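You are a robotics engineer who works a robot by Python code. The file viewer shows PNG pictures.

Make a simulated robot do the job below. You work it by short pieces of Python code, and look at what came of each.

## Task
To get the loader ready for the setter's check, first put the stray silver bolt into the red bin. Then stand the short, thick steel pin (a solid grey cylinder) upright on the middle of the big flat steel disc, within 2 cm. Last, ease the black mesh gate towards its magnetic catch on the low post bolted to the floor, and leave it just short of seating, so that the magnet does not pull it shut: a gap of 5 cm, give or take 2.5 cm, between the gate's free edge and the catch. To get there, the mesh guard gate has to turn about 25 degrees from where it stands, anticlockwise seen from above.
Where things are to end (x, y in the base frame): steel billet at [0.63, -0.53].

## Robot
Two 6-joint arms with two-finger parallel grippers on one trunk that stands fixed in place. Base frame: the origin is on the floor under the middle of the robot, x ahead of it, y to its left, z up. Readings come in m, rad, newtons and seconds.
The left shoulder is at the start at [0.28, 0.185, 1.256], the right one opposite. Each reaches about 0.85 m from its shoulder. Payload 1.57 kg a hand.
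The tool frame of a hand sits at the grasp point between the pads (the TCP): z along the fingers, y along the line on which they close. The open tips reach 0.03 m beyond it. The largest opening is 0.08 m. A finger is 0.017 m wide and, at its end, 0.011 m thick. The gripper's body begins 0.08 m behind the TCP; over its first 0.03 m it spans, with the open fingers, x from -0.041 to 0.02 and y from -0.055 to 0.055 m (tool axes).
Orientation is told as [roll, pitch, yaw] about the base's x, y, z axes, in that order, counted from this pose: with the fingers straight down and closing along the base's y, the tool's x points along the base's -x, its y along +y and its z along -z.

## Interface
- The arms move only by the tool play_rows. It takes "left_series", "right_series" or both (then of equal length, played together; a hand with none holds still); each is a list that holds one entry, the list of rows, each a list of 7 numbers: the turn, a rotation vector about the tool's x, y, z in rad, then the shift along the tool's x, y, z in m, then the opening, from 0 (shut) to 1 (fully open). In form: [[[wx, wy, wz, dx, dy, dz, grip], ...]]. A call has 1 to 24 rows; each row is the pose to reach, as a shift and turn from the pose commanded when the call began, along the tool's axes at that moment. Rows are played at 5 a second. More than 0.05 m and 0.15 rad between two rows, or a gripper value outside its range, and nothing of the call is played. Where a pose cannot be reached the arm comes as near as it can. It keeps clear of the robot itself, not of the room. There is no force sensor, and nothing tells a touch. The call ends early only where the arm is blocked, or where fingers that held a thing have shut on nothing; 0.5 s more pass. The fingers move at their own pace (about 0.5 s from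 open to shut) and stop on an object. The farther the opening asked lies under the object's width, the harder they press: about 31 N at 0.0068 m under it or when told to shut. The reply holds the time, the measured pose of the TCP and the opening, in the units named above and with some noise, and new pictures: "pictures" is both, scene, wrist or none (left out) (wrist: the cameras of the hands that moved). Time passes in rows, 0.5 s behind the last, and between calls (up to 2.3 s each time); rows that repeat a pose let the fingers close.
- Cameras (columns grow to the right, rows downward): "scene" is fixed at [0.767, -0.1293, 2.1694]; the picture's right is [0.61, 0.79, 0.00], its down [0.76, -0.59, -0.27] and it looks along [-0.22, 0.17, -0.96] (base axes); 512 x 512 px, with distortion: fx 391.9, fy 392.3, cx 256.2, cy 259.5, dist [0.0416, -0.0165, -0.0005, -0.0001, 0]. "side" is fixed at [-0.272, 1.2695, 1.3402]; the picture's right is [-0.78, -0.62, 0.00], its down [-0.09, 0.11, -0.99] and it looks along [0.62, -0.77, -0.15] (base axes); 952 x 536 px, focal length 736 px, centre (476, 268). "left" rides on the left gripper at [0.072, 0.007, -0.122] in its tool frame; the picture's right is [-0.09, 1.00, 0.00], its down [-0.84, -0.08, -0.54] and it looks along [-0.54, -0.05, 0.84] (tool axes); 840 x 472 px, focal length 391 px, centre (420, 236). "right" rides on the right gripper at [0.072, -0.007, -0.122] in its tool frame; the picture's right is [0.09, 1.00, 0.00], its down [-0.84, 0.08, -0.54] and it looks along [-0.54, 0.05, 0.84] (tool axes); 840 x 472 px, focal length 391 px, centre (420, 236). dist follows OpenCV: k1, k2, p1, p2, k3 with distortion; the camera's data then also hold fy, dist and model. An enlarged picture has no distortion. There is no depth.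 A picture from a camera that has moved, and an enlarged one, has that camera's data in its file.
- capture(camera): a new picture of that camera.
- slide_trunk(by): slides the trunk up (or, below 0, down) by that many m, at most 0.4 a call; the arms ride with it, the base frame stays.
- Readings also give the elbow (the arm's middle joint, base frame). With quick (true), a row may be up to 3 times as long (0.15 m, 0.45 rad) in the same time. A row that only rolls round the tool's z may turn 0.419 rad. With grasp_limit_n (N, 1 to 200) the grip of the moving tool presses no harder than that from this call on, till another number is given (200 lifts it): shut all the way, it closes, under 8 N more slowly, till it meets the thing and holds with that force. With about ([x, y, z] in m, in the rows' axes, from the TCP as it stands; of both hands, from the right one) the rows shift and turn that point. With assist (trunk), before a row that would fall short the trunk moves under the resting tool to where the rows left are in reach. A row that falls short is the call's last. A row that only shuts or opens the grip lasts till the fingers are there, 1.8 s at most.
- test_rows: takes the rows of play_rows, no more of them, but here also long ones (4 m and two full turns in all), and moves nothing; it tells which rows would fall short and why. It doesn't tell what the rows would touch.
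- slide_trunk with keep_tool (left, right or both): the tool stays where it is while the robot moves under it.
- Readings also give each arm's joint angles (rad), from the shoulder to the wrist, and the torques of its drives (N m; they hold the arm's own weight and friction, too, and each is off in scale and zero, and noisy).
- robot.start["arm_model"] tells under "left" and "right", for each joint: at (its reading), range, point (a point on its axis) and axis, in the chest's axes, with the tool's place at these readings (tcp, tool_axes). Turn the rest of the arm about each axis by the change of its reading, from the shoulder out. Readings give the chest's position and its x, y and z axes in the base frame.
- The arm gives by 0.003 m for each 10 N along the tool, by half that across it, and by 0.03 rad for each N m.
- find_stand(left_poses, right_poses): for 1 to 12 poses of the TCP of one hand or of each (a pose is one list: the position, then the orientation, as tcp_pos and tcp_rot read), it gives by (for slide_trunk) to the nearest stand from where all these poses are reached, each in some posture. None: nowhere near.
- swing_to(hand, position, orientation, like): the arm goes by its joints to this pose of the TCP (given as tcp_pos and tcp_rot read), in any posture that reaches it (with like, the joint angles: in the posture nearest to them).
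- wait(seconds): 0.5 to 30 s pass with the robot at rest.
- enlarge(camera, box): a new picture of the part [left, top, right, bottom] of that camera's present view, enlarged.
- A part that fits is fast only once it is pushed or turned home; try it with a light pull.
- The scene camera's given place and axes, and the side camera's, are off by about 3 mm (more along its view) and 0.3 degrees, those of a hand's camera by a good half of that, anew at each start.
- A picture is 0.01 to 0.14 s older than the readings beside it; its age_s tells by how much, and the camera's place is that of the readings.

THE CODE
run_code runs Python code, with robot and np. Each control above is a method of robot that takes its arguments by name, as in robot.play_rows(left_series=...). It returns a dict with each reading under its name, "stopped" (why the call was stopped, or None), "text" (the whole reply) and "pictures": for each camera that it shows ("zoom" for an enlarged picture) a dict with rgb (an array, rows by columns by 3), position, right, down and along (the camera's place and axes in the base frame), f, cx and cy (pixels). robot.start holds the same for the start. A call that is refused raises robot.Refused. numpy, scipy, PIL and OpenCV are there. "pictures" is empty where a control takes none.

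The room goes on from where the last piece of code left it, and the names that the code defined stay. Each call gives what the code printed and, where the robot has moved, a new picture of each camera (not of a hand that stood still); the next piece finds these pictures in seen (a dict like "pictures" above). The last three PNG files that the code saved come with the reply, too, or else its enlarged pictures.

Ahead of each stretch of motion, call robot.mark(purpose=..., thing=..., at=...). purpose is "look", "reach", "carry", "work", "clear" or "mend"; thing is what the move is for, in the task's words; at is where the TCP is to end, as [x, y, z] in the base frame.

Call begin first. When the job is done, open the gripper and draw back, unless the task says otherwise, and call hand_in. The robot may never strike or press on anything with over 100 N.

Request:
begin()

```text
The code runs in /workdir/runs/start0.
time_s: 0.0
left_tcp_pos: [0.5243, 0.31, 1.3697]
left_tcp_rot: [0.0, 0.001, 0.001]
left_width: 0.0796
left_joint angles: [0.475, -0.166, 0.0, 1.826, 0.0, 1.482, -0.475]
left_joint torques: [0.13, -3.7, -0.17, -7.14, -0.01, 0.05, -0.01]
left_elbow: [0.2609, 0.176, 1.5875]
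right_tcp_pos: [0.6109, -0.1658, 1.2366]
right_tcp_rot: [0.001, -0.001, -0.001]
right_width: 0.0798
right_joint angles: [-0.058, 0.082, 0.0, 2.025, 0.0, 1.035, 0.058]
right_joint torques: [0.79, -9.79, 0.17, -4.98, 0.05, 0.11, 0.1]
right_elbow: [0.3438, -0.1807, 1.5813]
trunk travel left (down, up): [-0.851, 0.139]
chest position: [0.2792, 0.0005, 1.2546]
chest axes: [[1.0, 0.0, -0.0001], [0.0, 1.0, 0.0], [0.0001, 0.0, 1.0]]
at 0 s; pictures: scene, right, left, side
```

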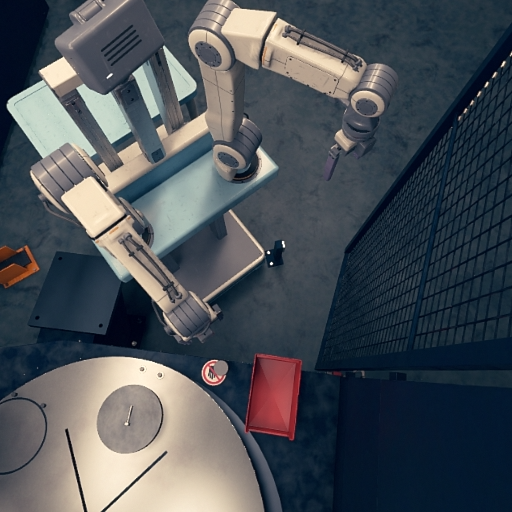

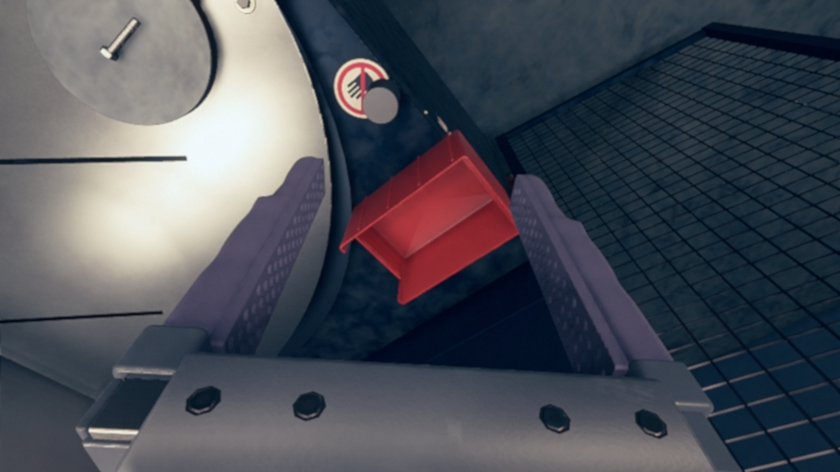

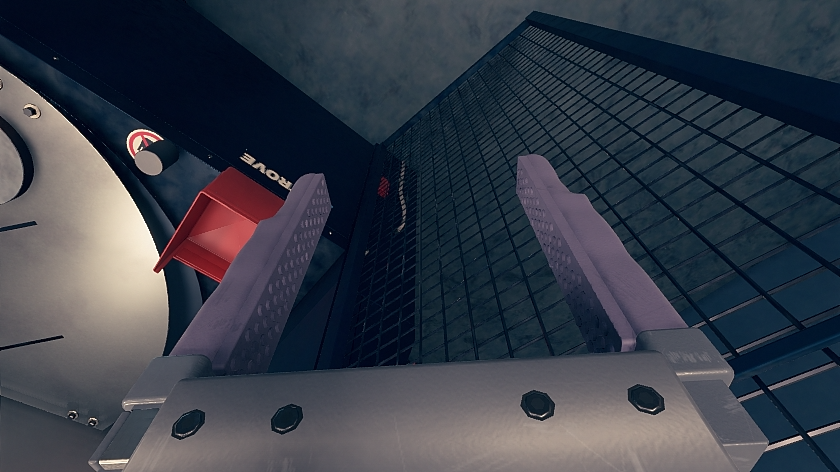

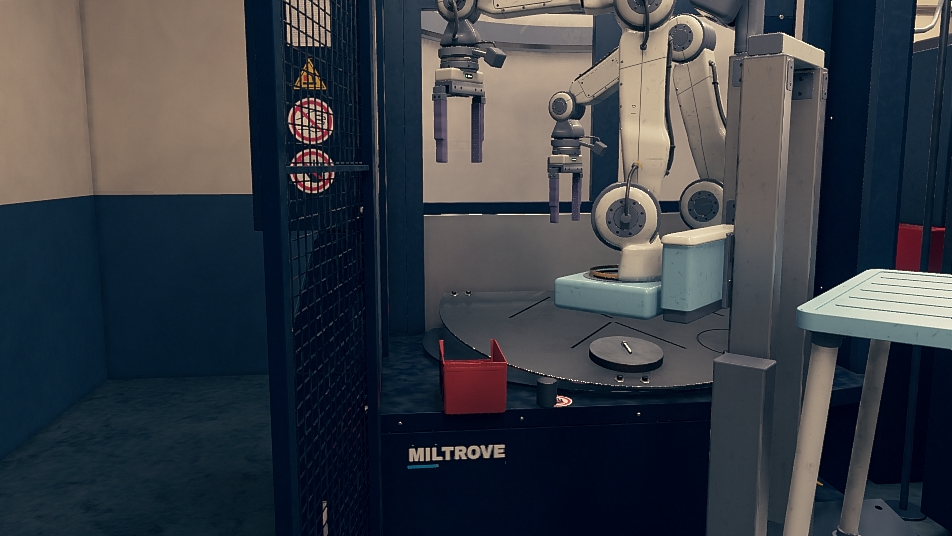

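```python
import numpy as np, cv2
from PIL import Image
print(robot.start.keys())
print(robot.start['arm_model'])
for k,v in robot.start['pictures'].items():
    print(k,{a:(b if a!='rgb' else b.shape) for a,b in v.items()})
def save(p,name,gamma=1.0,scale=1):
    im=p['rgb'].astype(np.float32)/255
    im=(im**gamma*255).clip(0,255).astype(np.uint8)
    if scale!=1: im=cv2.resize(im,None,fx=scale,fy=scale,interpolation=cv2.INTER_CUBIC)
    Image.fromarray(im).save(name)
P0=robot.start['pictures']
save(P0['scene'],'s.png',0.55,2)
save(P0['side'],'sd.png',0.55,1.5)
```

```text
dict_keys(['stopped', 'text', 'time_s', 'left_tcp_pos', 'left_tcp_rot', 'left_width', 'left_joint angles', 'left_joint torques', 'left_elbow', 'right_tcp_pos', 'right_tcp_rot', 'right_width', 'right_joint angles', 'right_joint torques', 'right_elbow', 'trunk travel left (down, up)', 'chest position', 'chest axes', 'pictures', 'arm_model'])
{'left': {'at': [0.4749, -0.16511, 0.0, 1.82509, -0.00017, 1.48161, -0.4749], 'range': [[-1.95477, 1.95477], [-0.31416, 2.70526], [0.0, 0.0], [0.03491, 2.56563], [-2.86234, 2.86234], [-2.00713, 2.00713], [-3.00197, 3.00197]], 'point': [[-0.0001, 0.185, -0.0999], [-0.0001, 0.185, 0.0001], [-0.0145, 0.1776, 0.0974], [-0.017, 0.1763, 0.3301], [0.0684, 0.2202, 0.3571], [0.2439, 0.3104, 0.3395], [0.2439, 0.3105, 0.2695]], 'axis': [[-0.0001, 0.0, 1.0], [-0.4573, 0.8893, 0.0], [0.0, 0.0, 0.0], [-0.4573, 0.8893, 0.0], [-0.8858, -0.4554, 0.0889], [-0.4572, 0.8893, 0.0001], [-0.0001, -0.0002, 1.0]], 'slides': [False, False, False, False, False, False, False], 'tcp': [0.2439, 0.3105, 0.1145], 'tool_axes': [[-1.0, 0.0, -0.0001], [0.0, 1.0, 0.0002], [0.0001, 0.0002, -1.0]]}, 'right': {'at': [-0.05829, 0.08255, 0.0, 2.02423, 0.0, 1.03481, 0.05829], 'range': [[-1.95477, 1.95477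], [-0.31416, 2.70526], [0.0, 0.0], [0.03491, 2.56563], [-2.86234, 2.86234], [-2.00713, 2.00713], [-3.00197, 3.00197]], 'point': [[-0.0001, -0.185, -0.0999], [-0.0001, -0.185, 0.0001], [0.008, -0.1845, 0.0984], [0.0622, -0.1814, 0.3247], [0.1604, -0.1756, 0.3076], [0.3305, -0.1657, 0.2064], [0.3305, -0.1657, 0.1364]], 'axis': [[0.0001, 0.0, -1.0], [-0.0583, 0.9983, 0.0], [0.0, 0.0, 0.0], [-0.0583, 0.9983, 0.0], [0.8584, 0.0501, -0.5106], [-0.0583, 0.9983, 0.0], [0.0002, 0.0, -1.0]], 'slides': [False, False, False, False, False, False, False], 'tcp': [0.3305, -0.1657, -0.0186], 'tool_axes': [[-1.0, 0.0, -0.0002], [0.0, 1.0, 0.0], [0.0002, 0.0, -1.0]]}}
scene {'position': array([ 0.767 , -0.1293,  2.1694]), 'right': array([0.6109, 0.7917, 0.    ]), 'down': array([ 0.7614, -0.5876, -0.2739]), 'along': array([-0.2169,  0.1673, -0.9618]), 'f': 391.9, 'cx': 256.2, 'cy': 259.5, 'fy': 392.3, 'dist': array([ 0.0416, -0.0165, -0.0005, -0.0001,  0.    ]), 'model': 'radial', 'age_s': 0.11, 'rgb': (512, 512, 3)}
right {'position': array([ 0.5383, -0.1721,  1.3588]), 'right': array([-9.160e-02,  9.957e-01, -4.000e-04]), 'down': array([0.837 , 0.0772, 0.5418]), 'along': array([ 0.5395,  0.0493, -0.8405]), 'f': 391.1, 'cx': 420.0, 'cy': 236.0, 'age_s': 0.095, 'rgb': (472, 840, 3)}
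left {'position': array([0.4525, 0.3173, 1.4909]), 'right': array([9.240e-02, 9.957e-01, 6.000e-04]), 'down': array([ 0.8368, -0.0781,  0.5419]), 'along': array([ 0.5396, -0.0495, -0.8405]), 'f': 391.1, 'cx': 420.0, 'cy': 236.0, 'age_s': 0.096, 'rgb': (472, 840, 3)}
side {'position': array([-0.272 ,  1.2695,  1.3402]), 'right': array([-0.7814, -0.624 ,  0.    ]), 'down': array([-0.0906,  0.1134, -0.9894]), 'along': array([ 0.6174, -0.7732, -0.1452]), 'f': 736.3, 'cx': 476.0, 'cy': 268.0, 'age_s': 0.105, 'rgb': (536, 952, 3)}
at 0 s; pictures: s.png, sd.png
```

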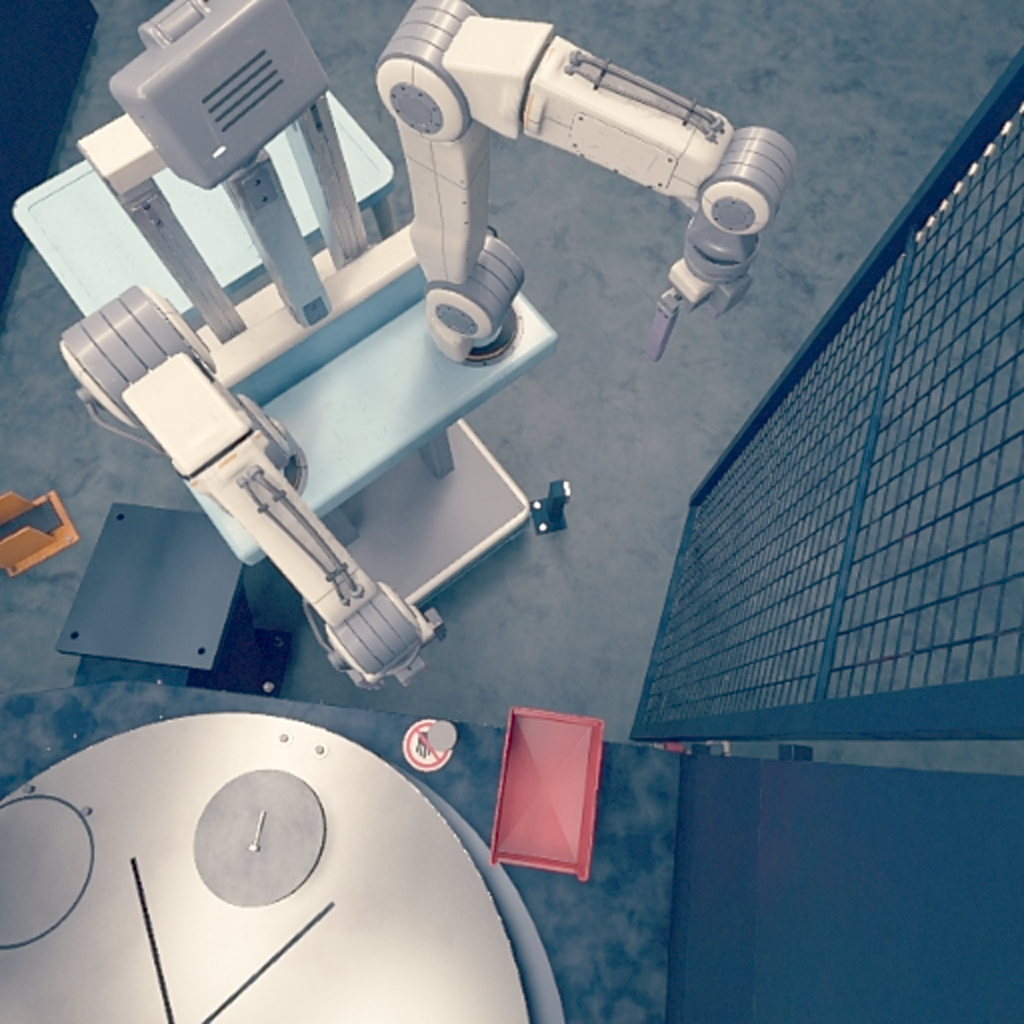

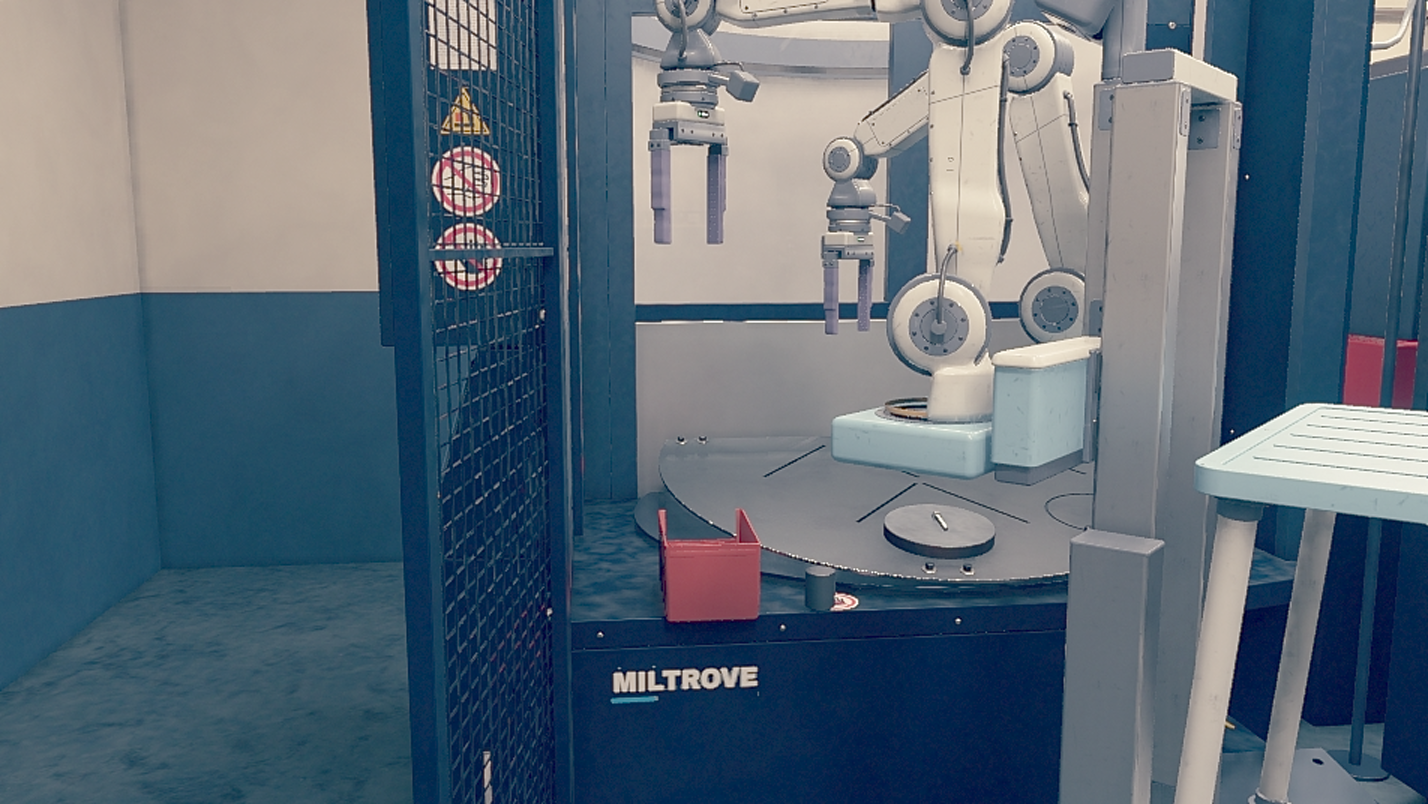

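```python
def ray(p,u,v):
    if 'dist' in p and p.get('dist') is not None:
        K=np.array([[p['f'],0,p['cx']],[0,p.get('fy',p['f']),p['cy']],[0,0,1]])
        x,y=cv2.undistortPoints(np.array([[[u,v]]],float),K,np.array(p['dist']))[0,0]
    else:
        x=(u-p['cx'])/p['f'];y=(v-p['cy'])/p.get('fy',p['f'])
    d=x*np.array(p['right'])+y*np.array(p['down'])+np.array(p['along'])
    return np.array(p['position'],float),d/np.linalg.norm(d)
def proj(p,X):
    X=np.atleast_2d(X)-p['position']
    c=np.stack([X@p['right'],X@p['down'],X@p['along']],1)
    if 'dist' in p and p.get('dist') is not None:
        K=np.array([[p['f'],0,p['cx']],[0,p.get('fy',p['f']),p['cy']],[0,0,1]])
        return cv2.projectPoints(c,np.zeros(3),np.zeros(3),K,np.array(p['dist']))[0][:,0]
    return np.stack([c[:,0]/c[:,2]*p['f']+p['cx'],c[:,1]/c[:,2]*p.get('fy',p['f'])+p['cy']],1)
def onz(p,u,v,z):
    o,d=ray(p,u,v);return o+d*(z-o[2])/d[2]
def tri(*obs):
    A=np.zeros((3,3));b=np.zeros(3);R=[]
    for p,u,v in obs:
        o,d=ray(p,u,v);M=np.eye(3)-np.outer(d,d);A+=M;b+=M@o;R.append((o,M))
    X=np.linalg.solve(A,b)
    return X,[round(float(np.linalg.norm(M@(X-o))),4) for o,M in R]
def zoom(cam,box,name=None,gamma=0.7):
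    r=robot.enlarge(camera=cam,box=box);p=r['pictures']['zoom']
    if name: save(p,name,gamma)
    return p
np.set_printoptions(precision=4,suppress=True)
zs_disc=zoom('scene',[88,378,172,462],'a.png',1)
print({a:(b if a!='rgb' else b.shape) for a,b in zs_disc.items()})
zs_pin=zoom('scene',[190,330,310,450],'b.png')
zs_post=zoom('scene',[250,205,370,325],'c.png',0.5)
```

```text
{'position': array([ 0.767 , -0.1293,  2.1694]), 'right': array([0.6109, 0.7917, 0.    ]), 'down': array([ 0.7614, -0.5876, -0.2739]), 'along': array([-0.2169,  0.1673, -0.9618]), 'f': 2410.4, 'cx': 1024.4, 'cy': -720.6, 'age_s': 0.11, 'rgb': (512, 512, 3)}
at 0 s; pictures: a.png, b.png, c.png
```

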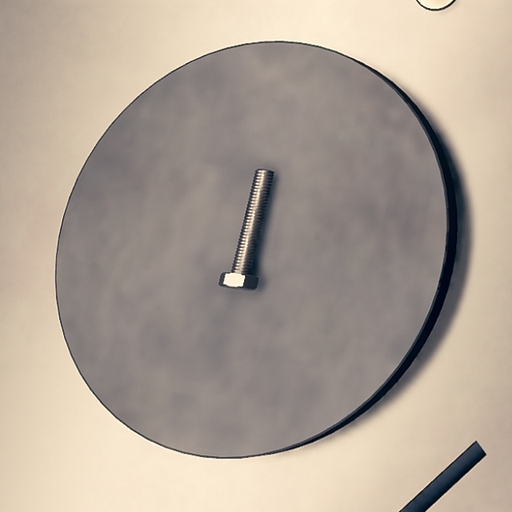

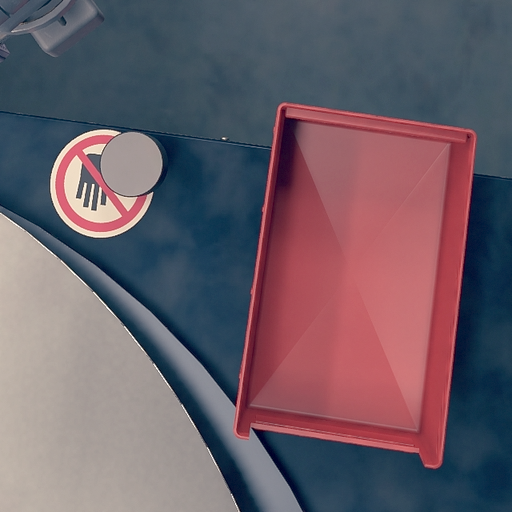

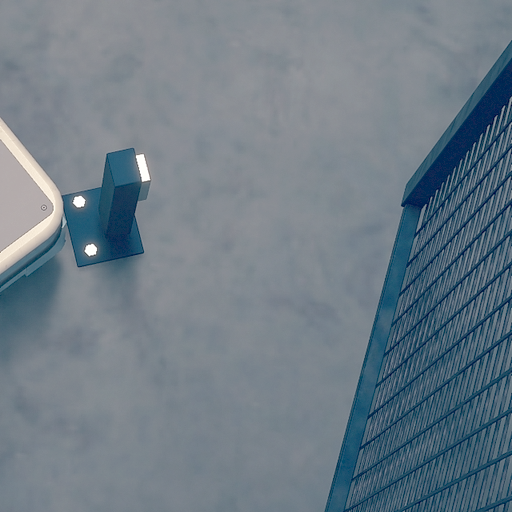

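```python
zd_disc=zoom('side',[570,320,690,390],'d.png',0.7)
zd_pin=zoom('side',[425,325,595,425],'e.png',0.6)
zr_disc=zoom('right',[0,0,240,135],'f.png',1)
print(zd_disc['rgb'].shape,zd_pin['rgb'].shape,zr_disc['rgb'].shape)
```

```text
(536, 952, 3) (536, 952, 3) (472, 840, 3)
at 0 s; pictures: d.png, e.png, f.png
```

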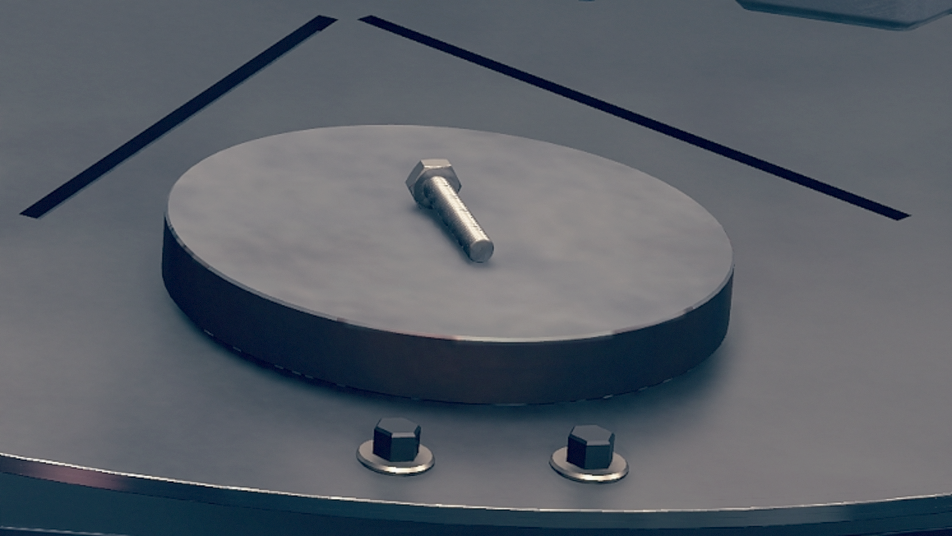

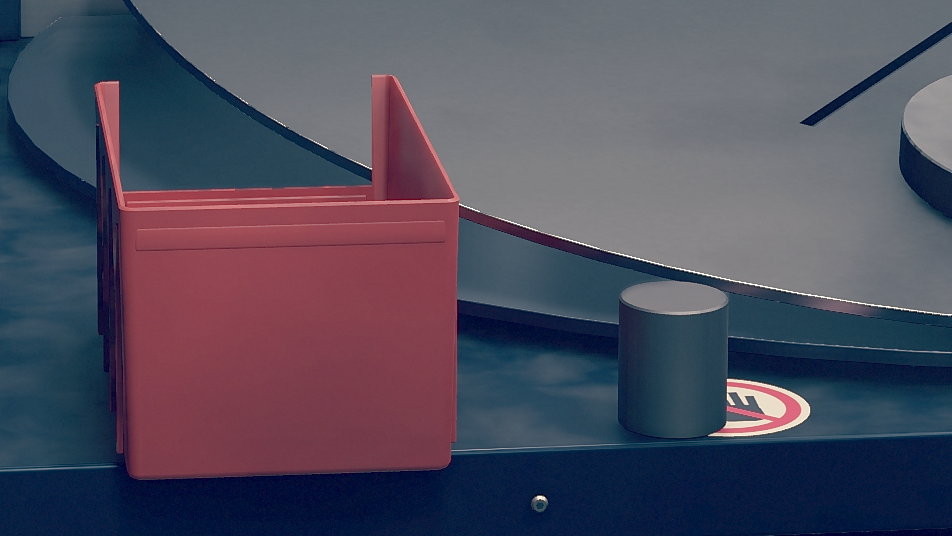

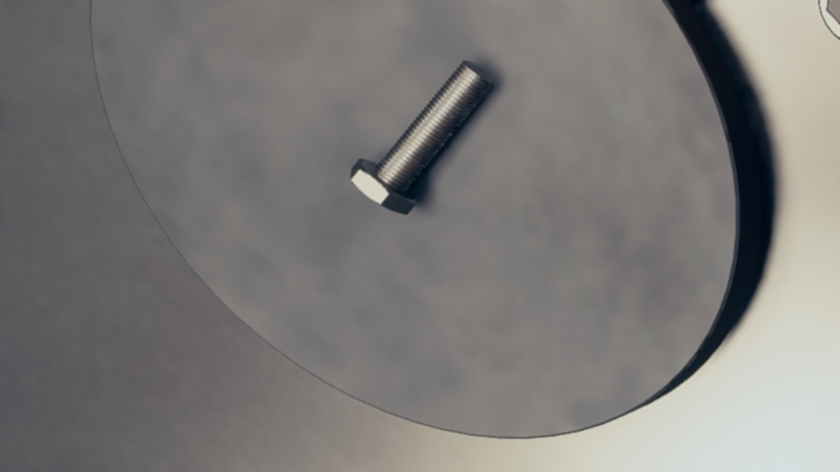

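```python
print('tip',tri((zs_disc,264.5,171),(zd_disc,482,251),(zr_disc,479,72)))
print('head',tri((zs_disc,238,281),(zd_disc,433,182),(zr_disc,383,187)))
print('pin top',tri((zs_pin,132,163.5),(zd_pin,674,297)))
for a,b in [((281,104),(458,198)),((476,131),(122,208)),((441,467),(97,84)),((235,436),(393,75))]:
    print('bin',tri((zs_pin,*a),(zd_pin,*b)))
zr_pin=zoom('right',[300,50,450,134],'a.png',0.7)
zl_pin=zoom('left',[80,110,230,194],'b.png',0.6)
```

```text
tip (array([ 0.607 , -0.5068,  0.8247]), [0.0022, 0.0029, 0.0008])
head (array([ 0.6451, -0.5432,  0.8365]), [0.0022, 0.0031, 0.001])
pin top (array([ 0.6867, -0.2146,  0.8019]), [0.0018, 0.0018])
bin (array([ 0.7241, -0.0959,  0.8682]), [0.0013, 0.0013])
bin (array([0.8293, 0.0083, 0.8679]), [0.0014, 0.0014])
bin (array([ 0.9936, -0.1601,  0.8653]), [0.0006, 0.0006])
bin (array([ 0.8876, -0.264 ,  0.8662]), [0.0012, 0.0012])
at 0 s; pictures: a.png, b.png
```

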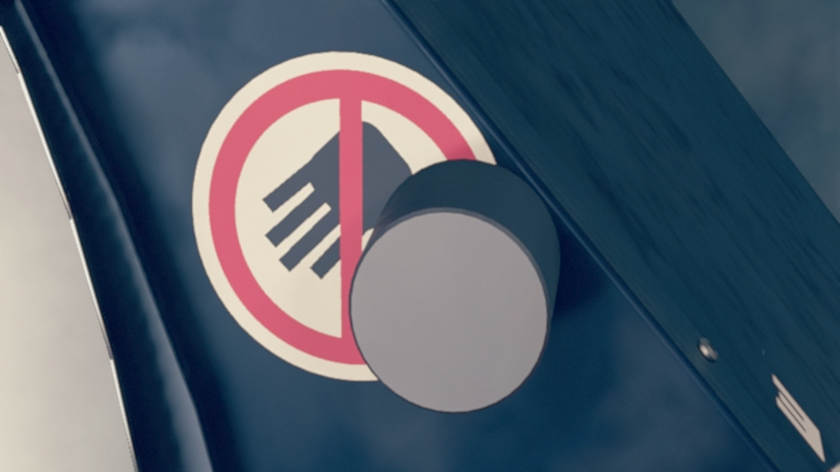

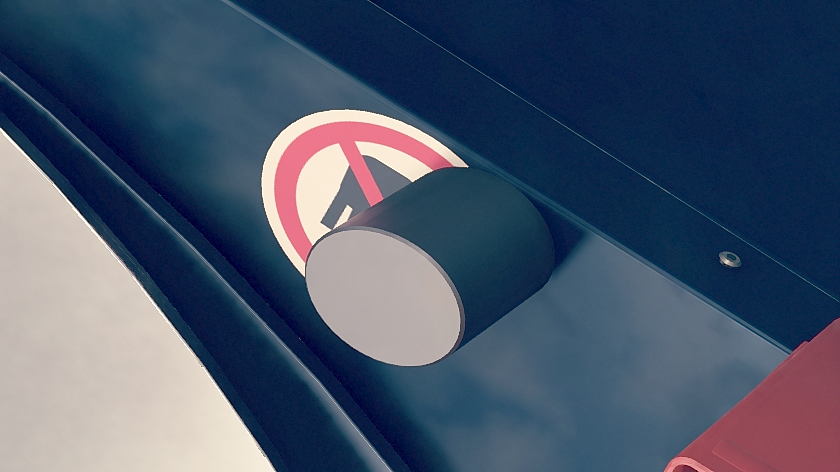

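```python
from scipy.optimize import least_squares
print('pin top',tri((zs_pin,132,163.5),(zd_pin,674,297),(zr_pin,449,311),(zl_pin,383,297)))
print('pin top',tri((zr_pin,449,311),(zl_pin,383,297)))
def circfit(obs,x0):
    def res(x):
        return [np.linalg.norm(onz(p,u,v,x[2])[:2]-x[:2])-x[3] for p,pts in obs for u,v in pts]
    s=least_squares(res,x0);return s.x,np.abs(s.fun).max()
def circz(p,pts,z):
    P=np.array([onz(p,u,v,z)[:2] for u,v in pts])
    s=least_squares(lambda x:np.linalg.norm(P-x[:2],axis=1)-x[2],[*P.mean(0),0.05]);return s.x,np.abs(s.fun).max()
ds=[(277,41),(56,270),(225,458),(446,222),(120,115),(100,402),(390,375),(395,94)]
dr=[(90,20),(140,190),(270,345),(515,438),(735,220),(667,5),(690,370)]
dd=[(168,210),(732,255),(380,125),(520,337),(250,285),(640,173)]
for z in (0.815,0.82,0.825,0.83):
    print(z,circz(zs_disc,ds,z),circz(zr_disc,dr,z),circz(zd_disc,dd,z))
print(circz(zr_pin,[(350,303),(551,315),(455,412),(443,207)],0.802))
print(circz(zl_pin,[(305,272),(465,325),(410,365),(357,226)],0.802))
# pin height from side
o,d=ray(zd_pin,674,422); 
c=np.array([0.687,-0.2146]);t=np.linalg.norm(c-o[:2])/np.linalg.norm(d[:2]);print(o+t*d)
print('sticker',tri((zr_pin,263,200),(zs_pin,80,201.5)))
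zg1=zoom('scene',[300,330,420,450],'a.png',0.45)
zg2=zoom('scene',[312,0,512,200],'b.png',0.5)
zg3=zoom('side',[100,0,576,268],'c.png',0.5)
```

```text
pin top (array([ 0.6861, -0.2145,  0.8016]), [0.0015, 0.0022, 0.0009, 0.0003])
pin top (array([ 0.6857, -0.2146,  0.801 ]), [0.0003, 0.0003])
0.815 (array([ 0.6308, -0.5366,  0.1017]), np.float64(0.0023200144770810643)) (array([ 0.6326, -0.5404,  0.1084]), np.float64(0.0035701283395460914)) (array([ 0.6539, -0.5649,  0.1243]), np.float64(0.02819762479706696))
0.82 (array([ 0.6313, -0.5351,  0.1013]), np.float64(0.0023114497451005717)) (array([ 0.6317, -0.537 ,  0.1074]), np.float64(0.003537302589705471)) (array([ 0.6451, -0.5475,  0.1232]), np.float64(0.027929178253815995))
0.825 (array([ 0.6318, -0.5336,  0.1009]), np.float64(0.0023028850134511475)) (array([ 0.6308, -0.5337,  0.1064]), np.float64(0.003504476842935353)) (array([ 0.6363, -0.53  ,  0.122 ]), np.float64(0.02766073171657038))
0.83 (array([ 0.6323, -0.5321,  0.1006]), np.float64(0.002294320283150214)) (array([ 0.63  , -0.5303,  0.1054]), np.float64(0.00347165109523917)) (array([ 0.6275, -0.5126,  0.1208]), np.float64(0.027392285166655053))
(array([ 0.6853, -0.2141,  0.025 ]), np.float64(1.1444967135607054e-06))
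(array([ 0.6857, -0.2129,  0.0248]), np.float64(0.00019760229255126258))
[ 0.6876 -0.2142  0.7419]
sticker (array([ 0.6791, -0.2719,  0.7294]), [0.0, 0.0])
at 0 s; pictures: a.png, b.png, c.png
```

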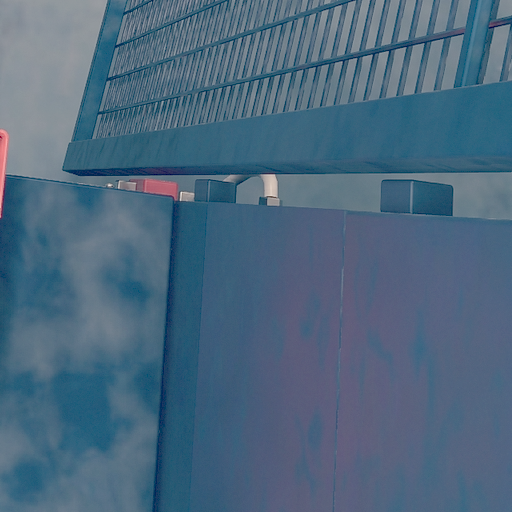

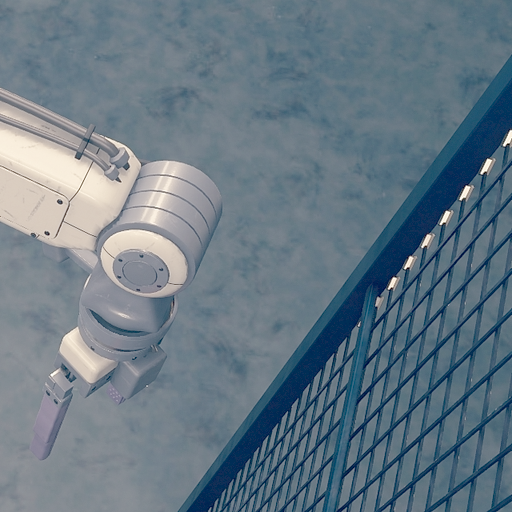

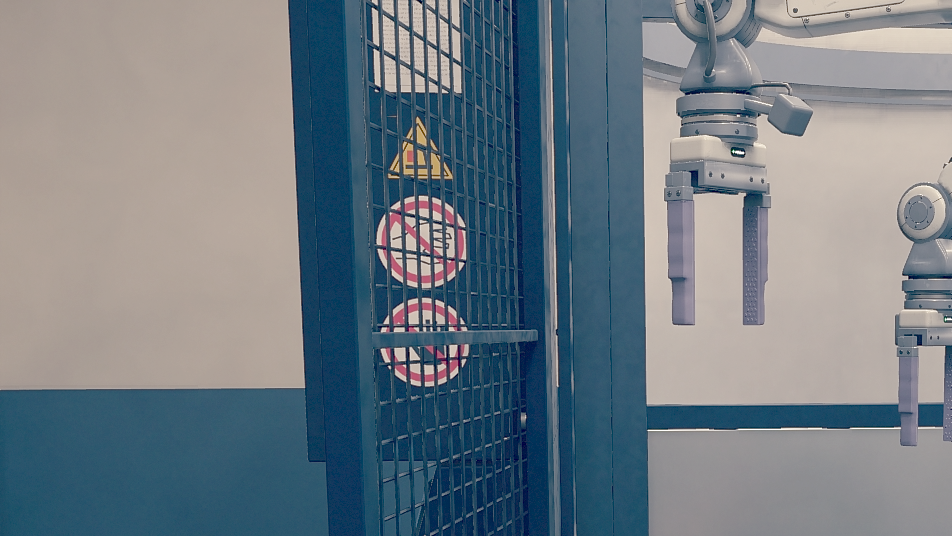

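```python
zl_g=zoom('left',[470,0,620,84],'a.png',0.5)
zr_g=zoom('right',[650,0,800,84],'b.png',0.5)
zs_g=zoom('scene',[320,220,380,280],'c.png',0.5)
```

```text
at 0 s; pictures: a.png, b.png, c.png
```

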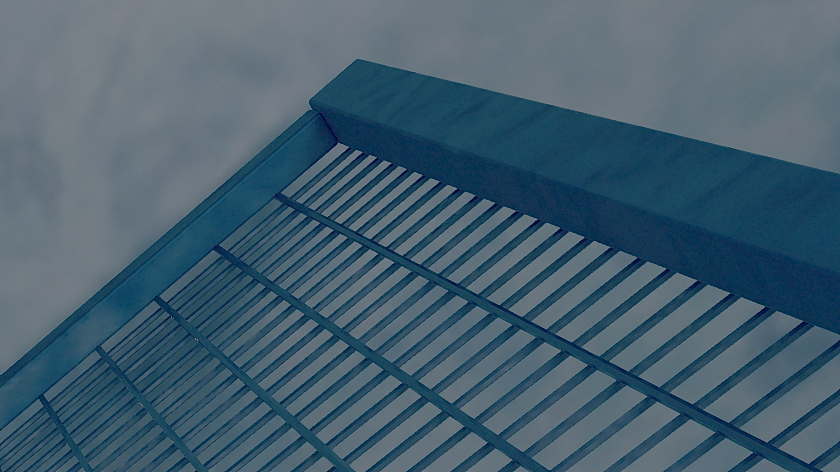

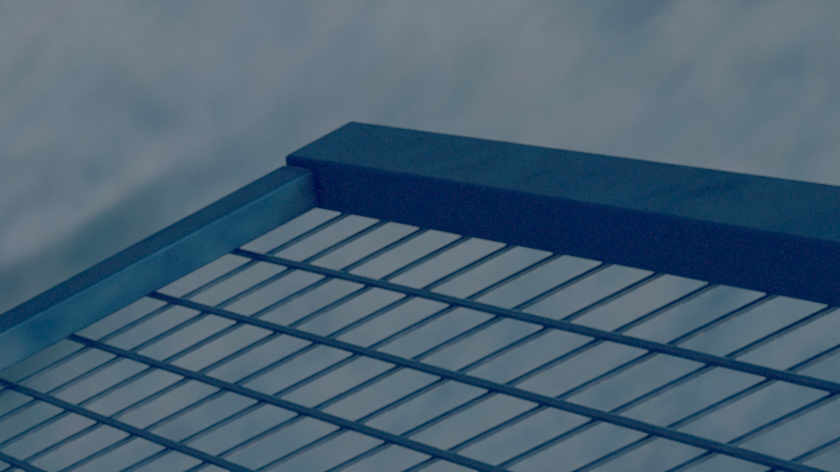

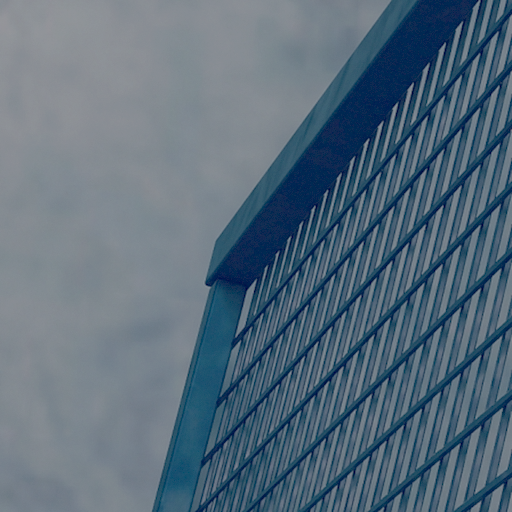

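```python
zs_c=zoom('scene',[255,232,297,274],'d.png',0.6)
save(P0['left'],'e.png',0.5,1.6)
save(P0['right'],'f.png',0.5,1.6)
```

```text
at 0 s; pictures: d.png, e.png, f.png
```

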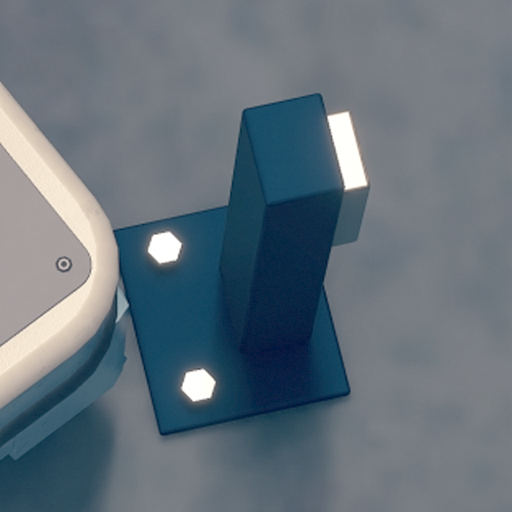

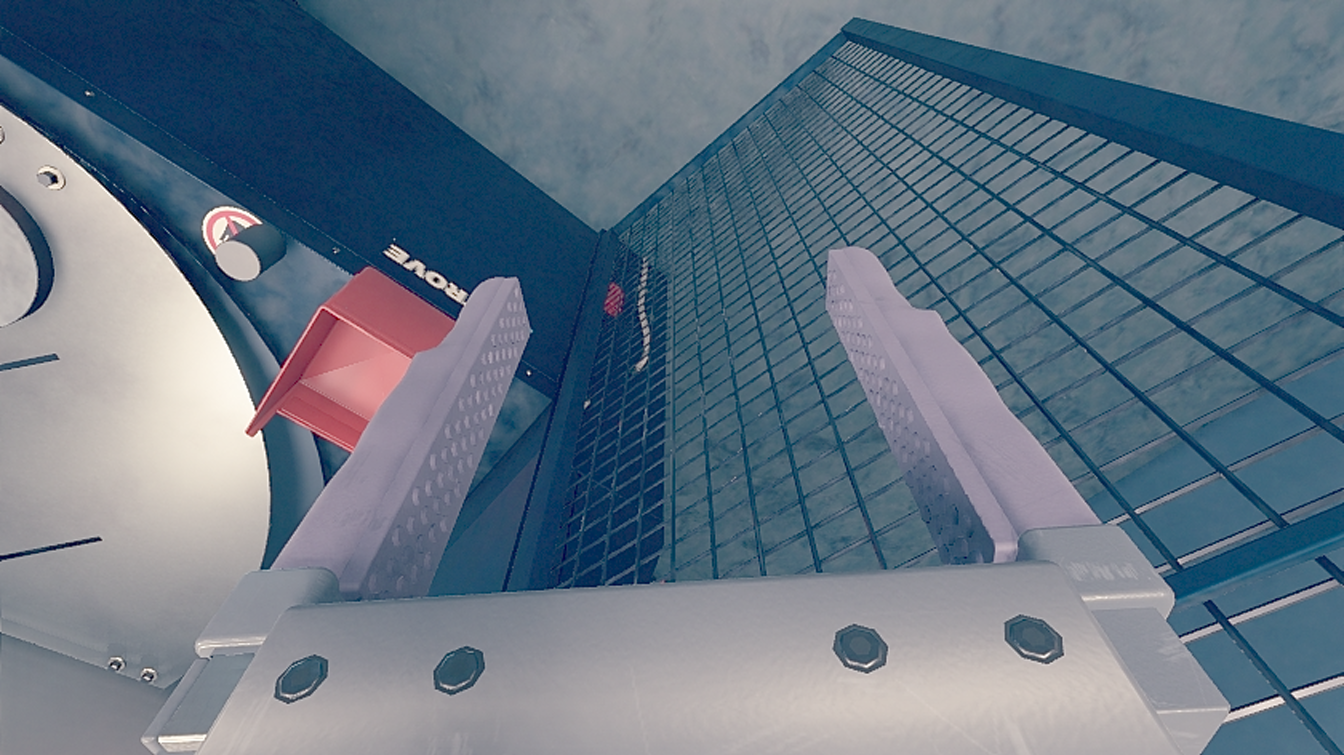

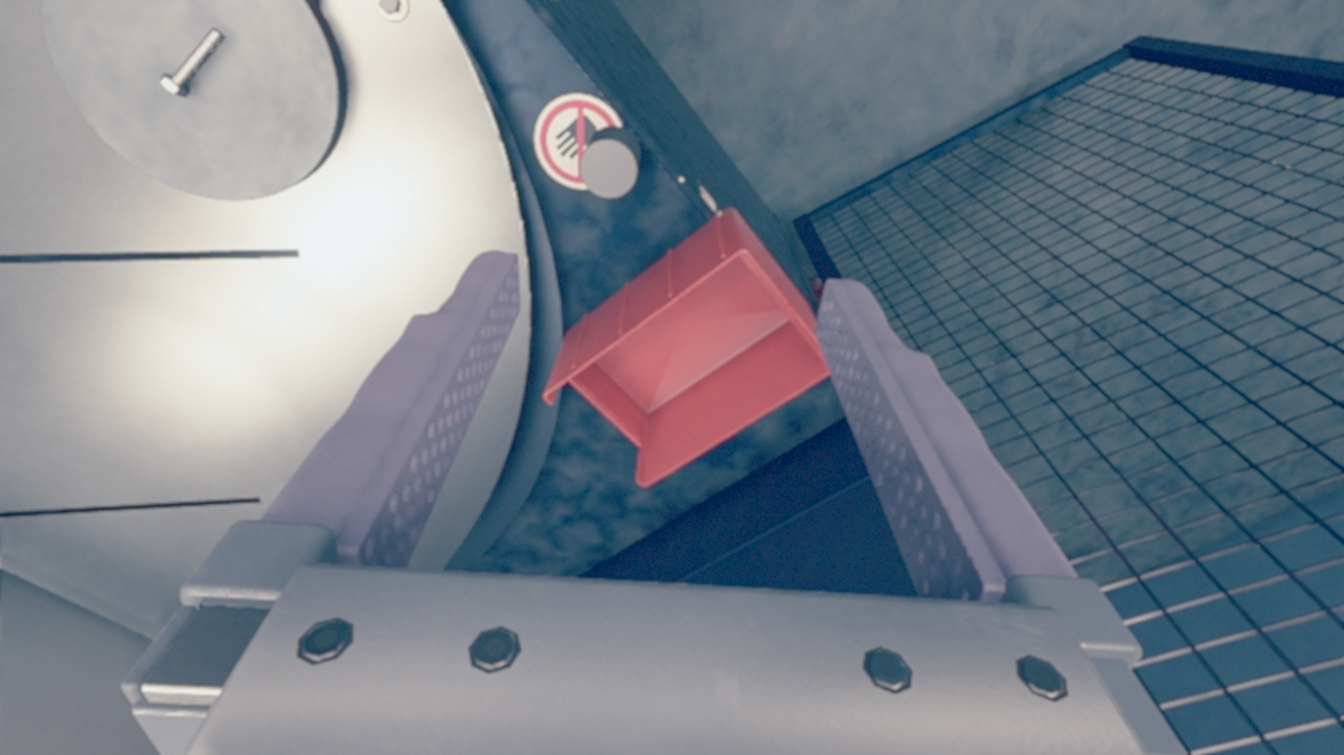

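```python
print('free stile inner-near bottom',tri((zl_g,309,104),(zr_g,286,159),(zs_g,205,283)))
print('free stile outer-near bottom',tri((zl_g,358,59),(zr_g,352,122),(zs_g,216,241)))
for uv in [(114,231),(161,435),(350,394)]:
    print('plate',onz(zs_c,*uv,0.006))
for uv in [(244,350),(309,344),(220,268)]:
    print('post foot',onz(zs_c,*uv,0.006))
for z in (0.2,0.25,0.3,0.35):
    print(z,[onz(zs_c,*uv,z)[:2] for uv in [(267,205),(343,190),(243,109),(321,93),(367,185),(349,112)]])
print('hinge stile bottom',tri((zg1,62,168),(P0['right'],793/1.6,222/1.6)))
for z in (0.03,0.08,0.12): print(onz(zg1,62,168,z),onz(zg1,69,143,z))
```

```text
free stile inner-near bottom (array([0.5703, 0.6331, 0.1064]), [0.003, 0.0015, 0.0031])
free stile outer-near bottom (array([0.5518, 0.6594, 0.1031]), [0.0025, 0.0006, 0.0023])
plate [0.2674 0.3156 0.006 ]
plate [0.3595 0.2716 0.006 ]
plate [0.398 0.354 0.006]
post foot [0.3509 0.328  0.006 ]
post foot [0.3672 0.354  0.006 ]
post foot [0.3124 0.344  0.006 ]
0.2 [array([0.3433, 0.3352]), array([0.358 , 0.3655]), array([0.3027, 0.3542]), array([0.3177, 0.3856]), array([0.3626, 0.3751]), array([0.3319, 0.3898])]
0.25 [array([0.354 , 0.3234]), array([0.3684, 0.3529]), array([0.3145, 0.3419]), array([0.3291, 0.3725]), array([0.3729, 0.3623]), array([0.3429, 0.3766])]
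0.3 [array([0.3648, 0.3116]), array([0.3788, 0.3403]), array([0.3263, 0.3296]), array([0.3405, 0.3594]), array([0.3831, 0.3495]), array([0.354 , 0.3634])]
0.35 [array([0.3755, 0.2999]), array([0.3892, 0.3278]), array([0.3381, 0.3174]), array([0.3519, 0.3464]), array([0.3934, 0.3367]), array([0.365 , 0.3502])]
hinge stile bottom (array([0.9337, 0.1085, 0.1293]), [0.0001, 0.0001])
[0.9419 0.12   0.03  ] [0.9244 0.1459 0.03  ]
[0.9378 0.1142 0.08  ] [0.9208 0.1394 0.08  ]
[0.9345 0.1095 0.12  ] [0.9178 0.1343 0.12  ]
at 0 s; pictures: none, as the robot has not moved
```

```python
from scipy.spatial.transform import Rotation as Rot, Slerp
from scipy.ndimage import map_coordinates, gaussian_filter
R0=np.diag([-1.,1,-1])
def RR(r,p,y): return Rot.from_euler('xyz',[r,p,y]).as_matrix()@R0
def rpy(R): return Rot.from_matrix(R@R0.T).as_euler('xyz')
cmd={'right':[np.array([0.6105,-0.1657,1.2368]),RR(0,0,0),1.0],'left':[np.array([0.5240,0.3103,1.3698]),RR(0,0,0),1.0]}
def rows_of(hand,poses):
    p0,Rc,_=cmd[hand]
    return [[*Rot.from_matrix(Rc.T@R).as_rotvec().tolist(),*(Rc.T@(np.array(p)-p0)).tolist(),float(g)] for p,R,g in poses]
def steps(hand,poses):
    L=[cmd[hand]]+list(poses)
    return max(np.linalg.norm(np.array(a[0])-b[0]) for a,b in zip(L,L[1:])),max(Rot.from_matrix(a[1].T@b[1]).magnitude() for a,b in zip(L,L[1:]))
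def ease(n,a=0.25):
    t=np.linspace(0,1,2001);v=np.minimum(1,np.minimum(t,1-t)/a);v=np.sin(v*np.pi/2);s=np.cumsum(v);s/=s[-1]
    return np.interp(np.arange(1,n+1)/n,t,s)
def bez(ctrl,m=400):
    from math import comb
    ctrl=np.array(ctrl,float);k=len(ctrl)-1;t=np.linspace(0,1,m)[:,None]
    return sum(comb(k,i)*t**i*(1-t)**(k-i)*ctrl[i] for i in range(k+1))
def path(hand,ctrl,R1,g1,n,rspan=(0,1),gspan=(0,1),start=None,curve=None):
    p0,Ra,g0=start or cmd[hand]
    C=bez([p0]+list(ctrl)) if curve is None else curve
    L=np.r_[0,np.cumsum(np.linalg.norm(np.diff(C,axis=0),axis=1))];L/=L[-1]
    sl=Slerp([0,1],Rot.from_matrix([Ra,R1]));out=[]
    for s in ease(n):
        p=np.array([np.interp(s,L,C[:,i]) for i in range(3)])
        a=np.clip((s-rspan[0])/(rspan[1]-rspan[0]),0,1);b=np.clip((s-gspan[0])/(gspan[1]-gspan[0]),0,1)
        out.append([p,sl(a).as_matrix(),g0+(g1-g0)*b])
    return out
def test(hand,poses):
    print('steps',steps(hand,poses));r=robot.test_rows(**{hand+'_series':[rows_of(hand,poses)]});print(r['text'])
def play(hand,poses,**kw):
    global last
    r=robot.play_rows(**{hand+'_series':[rows_of(hand,poses)]},**kw);last=r
    cmd[hand]=[np.array(poses[-1][0]),poses[-1][1],poses[-1][2]]
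    print('stopped:',r['stopped']);print(r['text']);return r
def rim(p,c,rad,z,w=0.008,angs=np.arange(0,360,5)):
    g=gaussian_filter(p['rgb'].astype(float).mean(2),0.8);out=[]
    for a in np.radians(angs):
        rs=np.linspace(rad-w,rad+w,161);X=np.c_[c[0]+rs*np.cos(a),c[1]+rs*np.sin(a),np.full_like(rs,z)]
        uv=proj(p,X)
        if uv.min()<2 or uv[:,0].max()>g.shape[1]-3 or uv[:,1].max()>g.shape[0]-3: continue
        v=map_coordinates(g,[uv[:,1],uv[:,0]],order=1);d=np.abs(v-np.median(v[:20]));i=np.argmax(d>14)
        if i>0: out.append(uv[i])
    return out
ds=rim(zs_disc,(0.6318,-0.5336),0.101,0.825);dr=rim(zr_disc,(0.6318,-0.5336),0.101,0.825,0.012)
print(len(ds),len(dr))
for z in (0.815,0.82,0.825,0.83):
    print(z,circz(zs_disc,ds,z),circz(zr_disc,dr,z))
for nm,p,pts in (('a',zs_disc,ds),('b',zr_disc,dr),('c',zd_disc,[])):
    im=p['rgb'].copy()
    for u,v in pts: cv2.circle(im,(int(round(u)),int(round(v))),1,(255,0,0),-1)
    a=np.radians(np.arange(0,360,3))
    for u,v in proj(p,np.c_[0.6318+0.101*np.cos(a),-0.5336+0.101*np.sin(a),np.full_like(a,0.825)]): cv2.circle(im,(int(round(u)),int(round(v))),1,(0,255,0),-1)
    Image.fromarray(im).save(nm+'.png')
```

```text
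72 39
0.815 (array([ 0.6307, -0.5362,  0.1011]), np.float64(0.0023226141002347794)) (array([ 0.6306, -0.542 ,  0.1085]), np.float64(0.005174646993589771))
0.82 (array([ 0.6312, -0.5347,  0.1007]), np.float64(0.0023140397719343397)) (array([ 0.6298, -0.5386,  0.1075]), np.float64(0.005127068408563459))
0.825 (array([ 0.6317, -0.5332,  0.1004]), np.float64(0.0023054654435692573)) (array([ 0.6289, -0.5352,  0.1065]), np.float64(0.005079489822780656))
0.83 (array([ 0.6322, -0.5317,  0.1   ]), np.float64(0.0022968911154591376)) (array([ 0.6281, -0.5318,  0.1055]), np.float64(0.005031911236131573))
at 0 s; pictures: a.png, b.png, c.png
```

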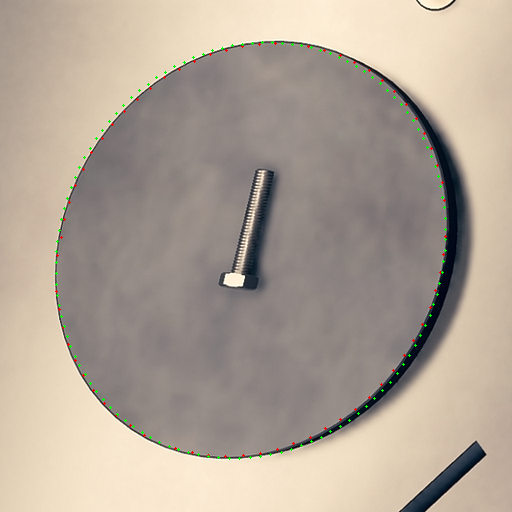

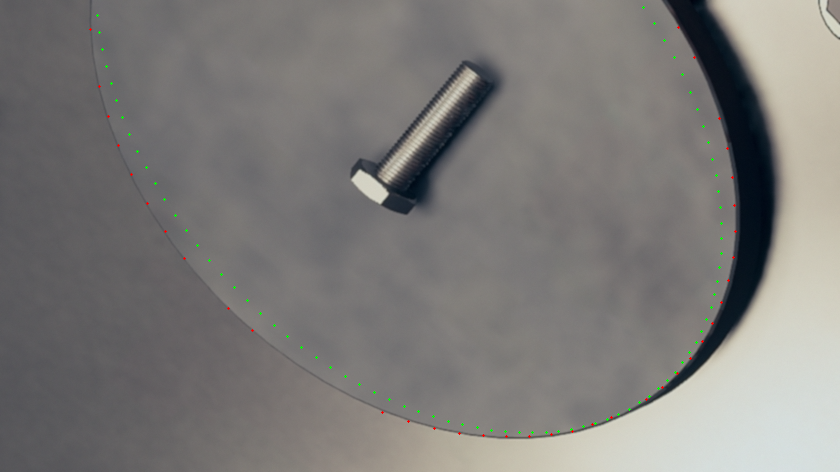

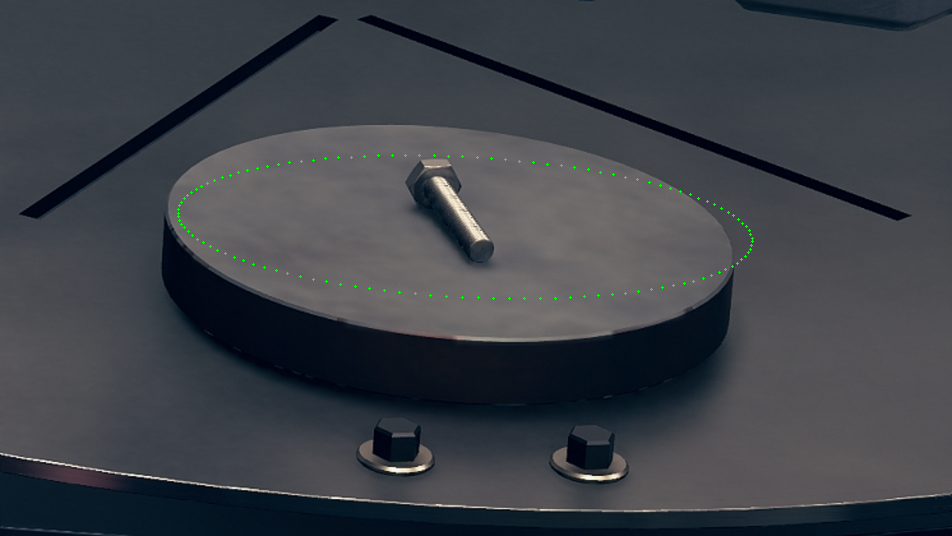

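```python
def onplane(p,u,v,c,n):
    o,d=ray(p,u,v);return o+d*((c-o)@n)/(d@n)
def fit3(obs,x0):
    def res(x):
        n=np.array([x[3],x[4],1]);n/=np.linalg.norm(n);out=[]
        for k,(p,pts,sig) in enumerate(obs):
            du,dv=x[6+2*k:8+2*k]*p['f']
            e1=np.cross(n,[0,1,0]);e1/=np.linalg.norm(e1);e2=np.cross(n,e1);a=np.linspace(0,2*np.pi,1441)
            C=proj(p,x[:3]+x[5]*(np.outer(np.cos(a),e1)+np.outer(np.sin(a),e2)))+[du,dv]
            for q in pts:
                i=np.argmin(np.linalg.norm(C[:-1]-q,axis=1));t=C[i+1]-C[i];t/=np.linalg.norm(t);w=q-C[i]
                out.append((t[0]*w[1]-t[1]*w[0])/1.5)
            out+=list(x[6+2*k:8+2*k]/sig)
        return out
    s=least_squares(res,list(x0)+[0]*2*len(obs),loss='soft_l1',x_scale=0.001);return s
s=fit3([(zs_disc,ds,0.004),(zr_disc,dr,0.0025),(zd_disc,np.array(dd,float),0.004)],[0.631,-0.533,0.825,-0.09,0.09,0.1])
print(s.x,np.abs(s.fun).max())
nd=np.array([s.x[3],s.x[4],1]);nd/=np.linalg.norm(nd);cd=s.x[:3].copy()
print('tilt',np.degrees(np.arccos(nd[2])),'azimuth',np.degrees(np.arctan2(nd[1],nd[0])))
tip=tri((zs_disc,264.5,171),(zd_disc,482,251),(zr_disc,479,72))[0];head=tri((zs_disc,238,281),(zd_disc,433,182),(zr_disc,383,187))[0]
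print((tip-cd)@nd,(head-cd)@nd)
```

```text
[ 0.6312 -0.5284  0.8305 -0.1002  0.0936  0.0996 -0.0014  0.0015  0.001
 -0.0012 -0.0018  0.0026] 12.235901078561378
tilt 7.807783717311215 azimuth 136.97204271589138
-0.001341003519005257 0.00320370525516667
at 0 s; pictures: none, as the robot has not moved
```

```python
d2r=np.radians
Rb=RR(0,d2r(-8),d2r(-44));nd=-Rb[:,2]
pb=np.array([0.6285,-0.5275,0.8255])
pre=pb+nd*0.105
ps=path('right',[[0.61,-0.33,1.2],pre+nd*0.16,pre],Rb,0.5,15,rspan=(0,0.85),gspan=(0.1,0.7))
test('right',ps)
print(robot.find_stand(right_poses=[[*(pb+nd*0.03),*rpy(Rb)],[0.84,-0.11,0.785,*rpy(RR(0,0,d2r(-45.5)))],[0.686,-0.2145,0.785,*rpy(RR(0,0,d2r(-45.5)))]])['text'])
```

```text
steps (np.float64(0.04048969185174815), 0.07475138453683683)
every row is in reach
by: -0.2
at 0 s; pictures: scene, side
```

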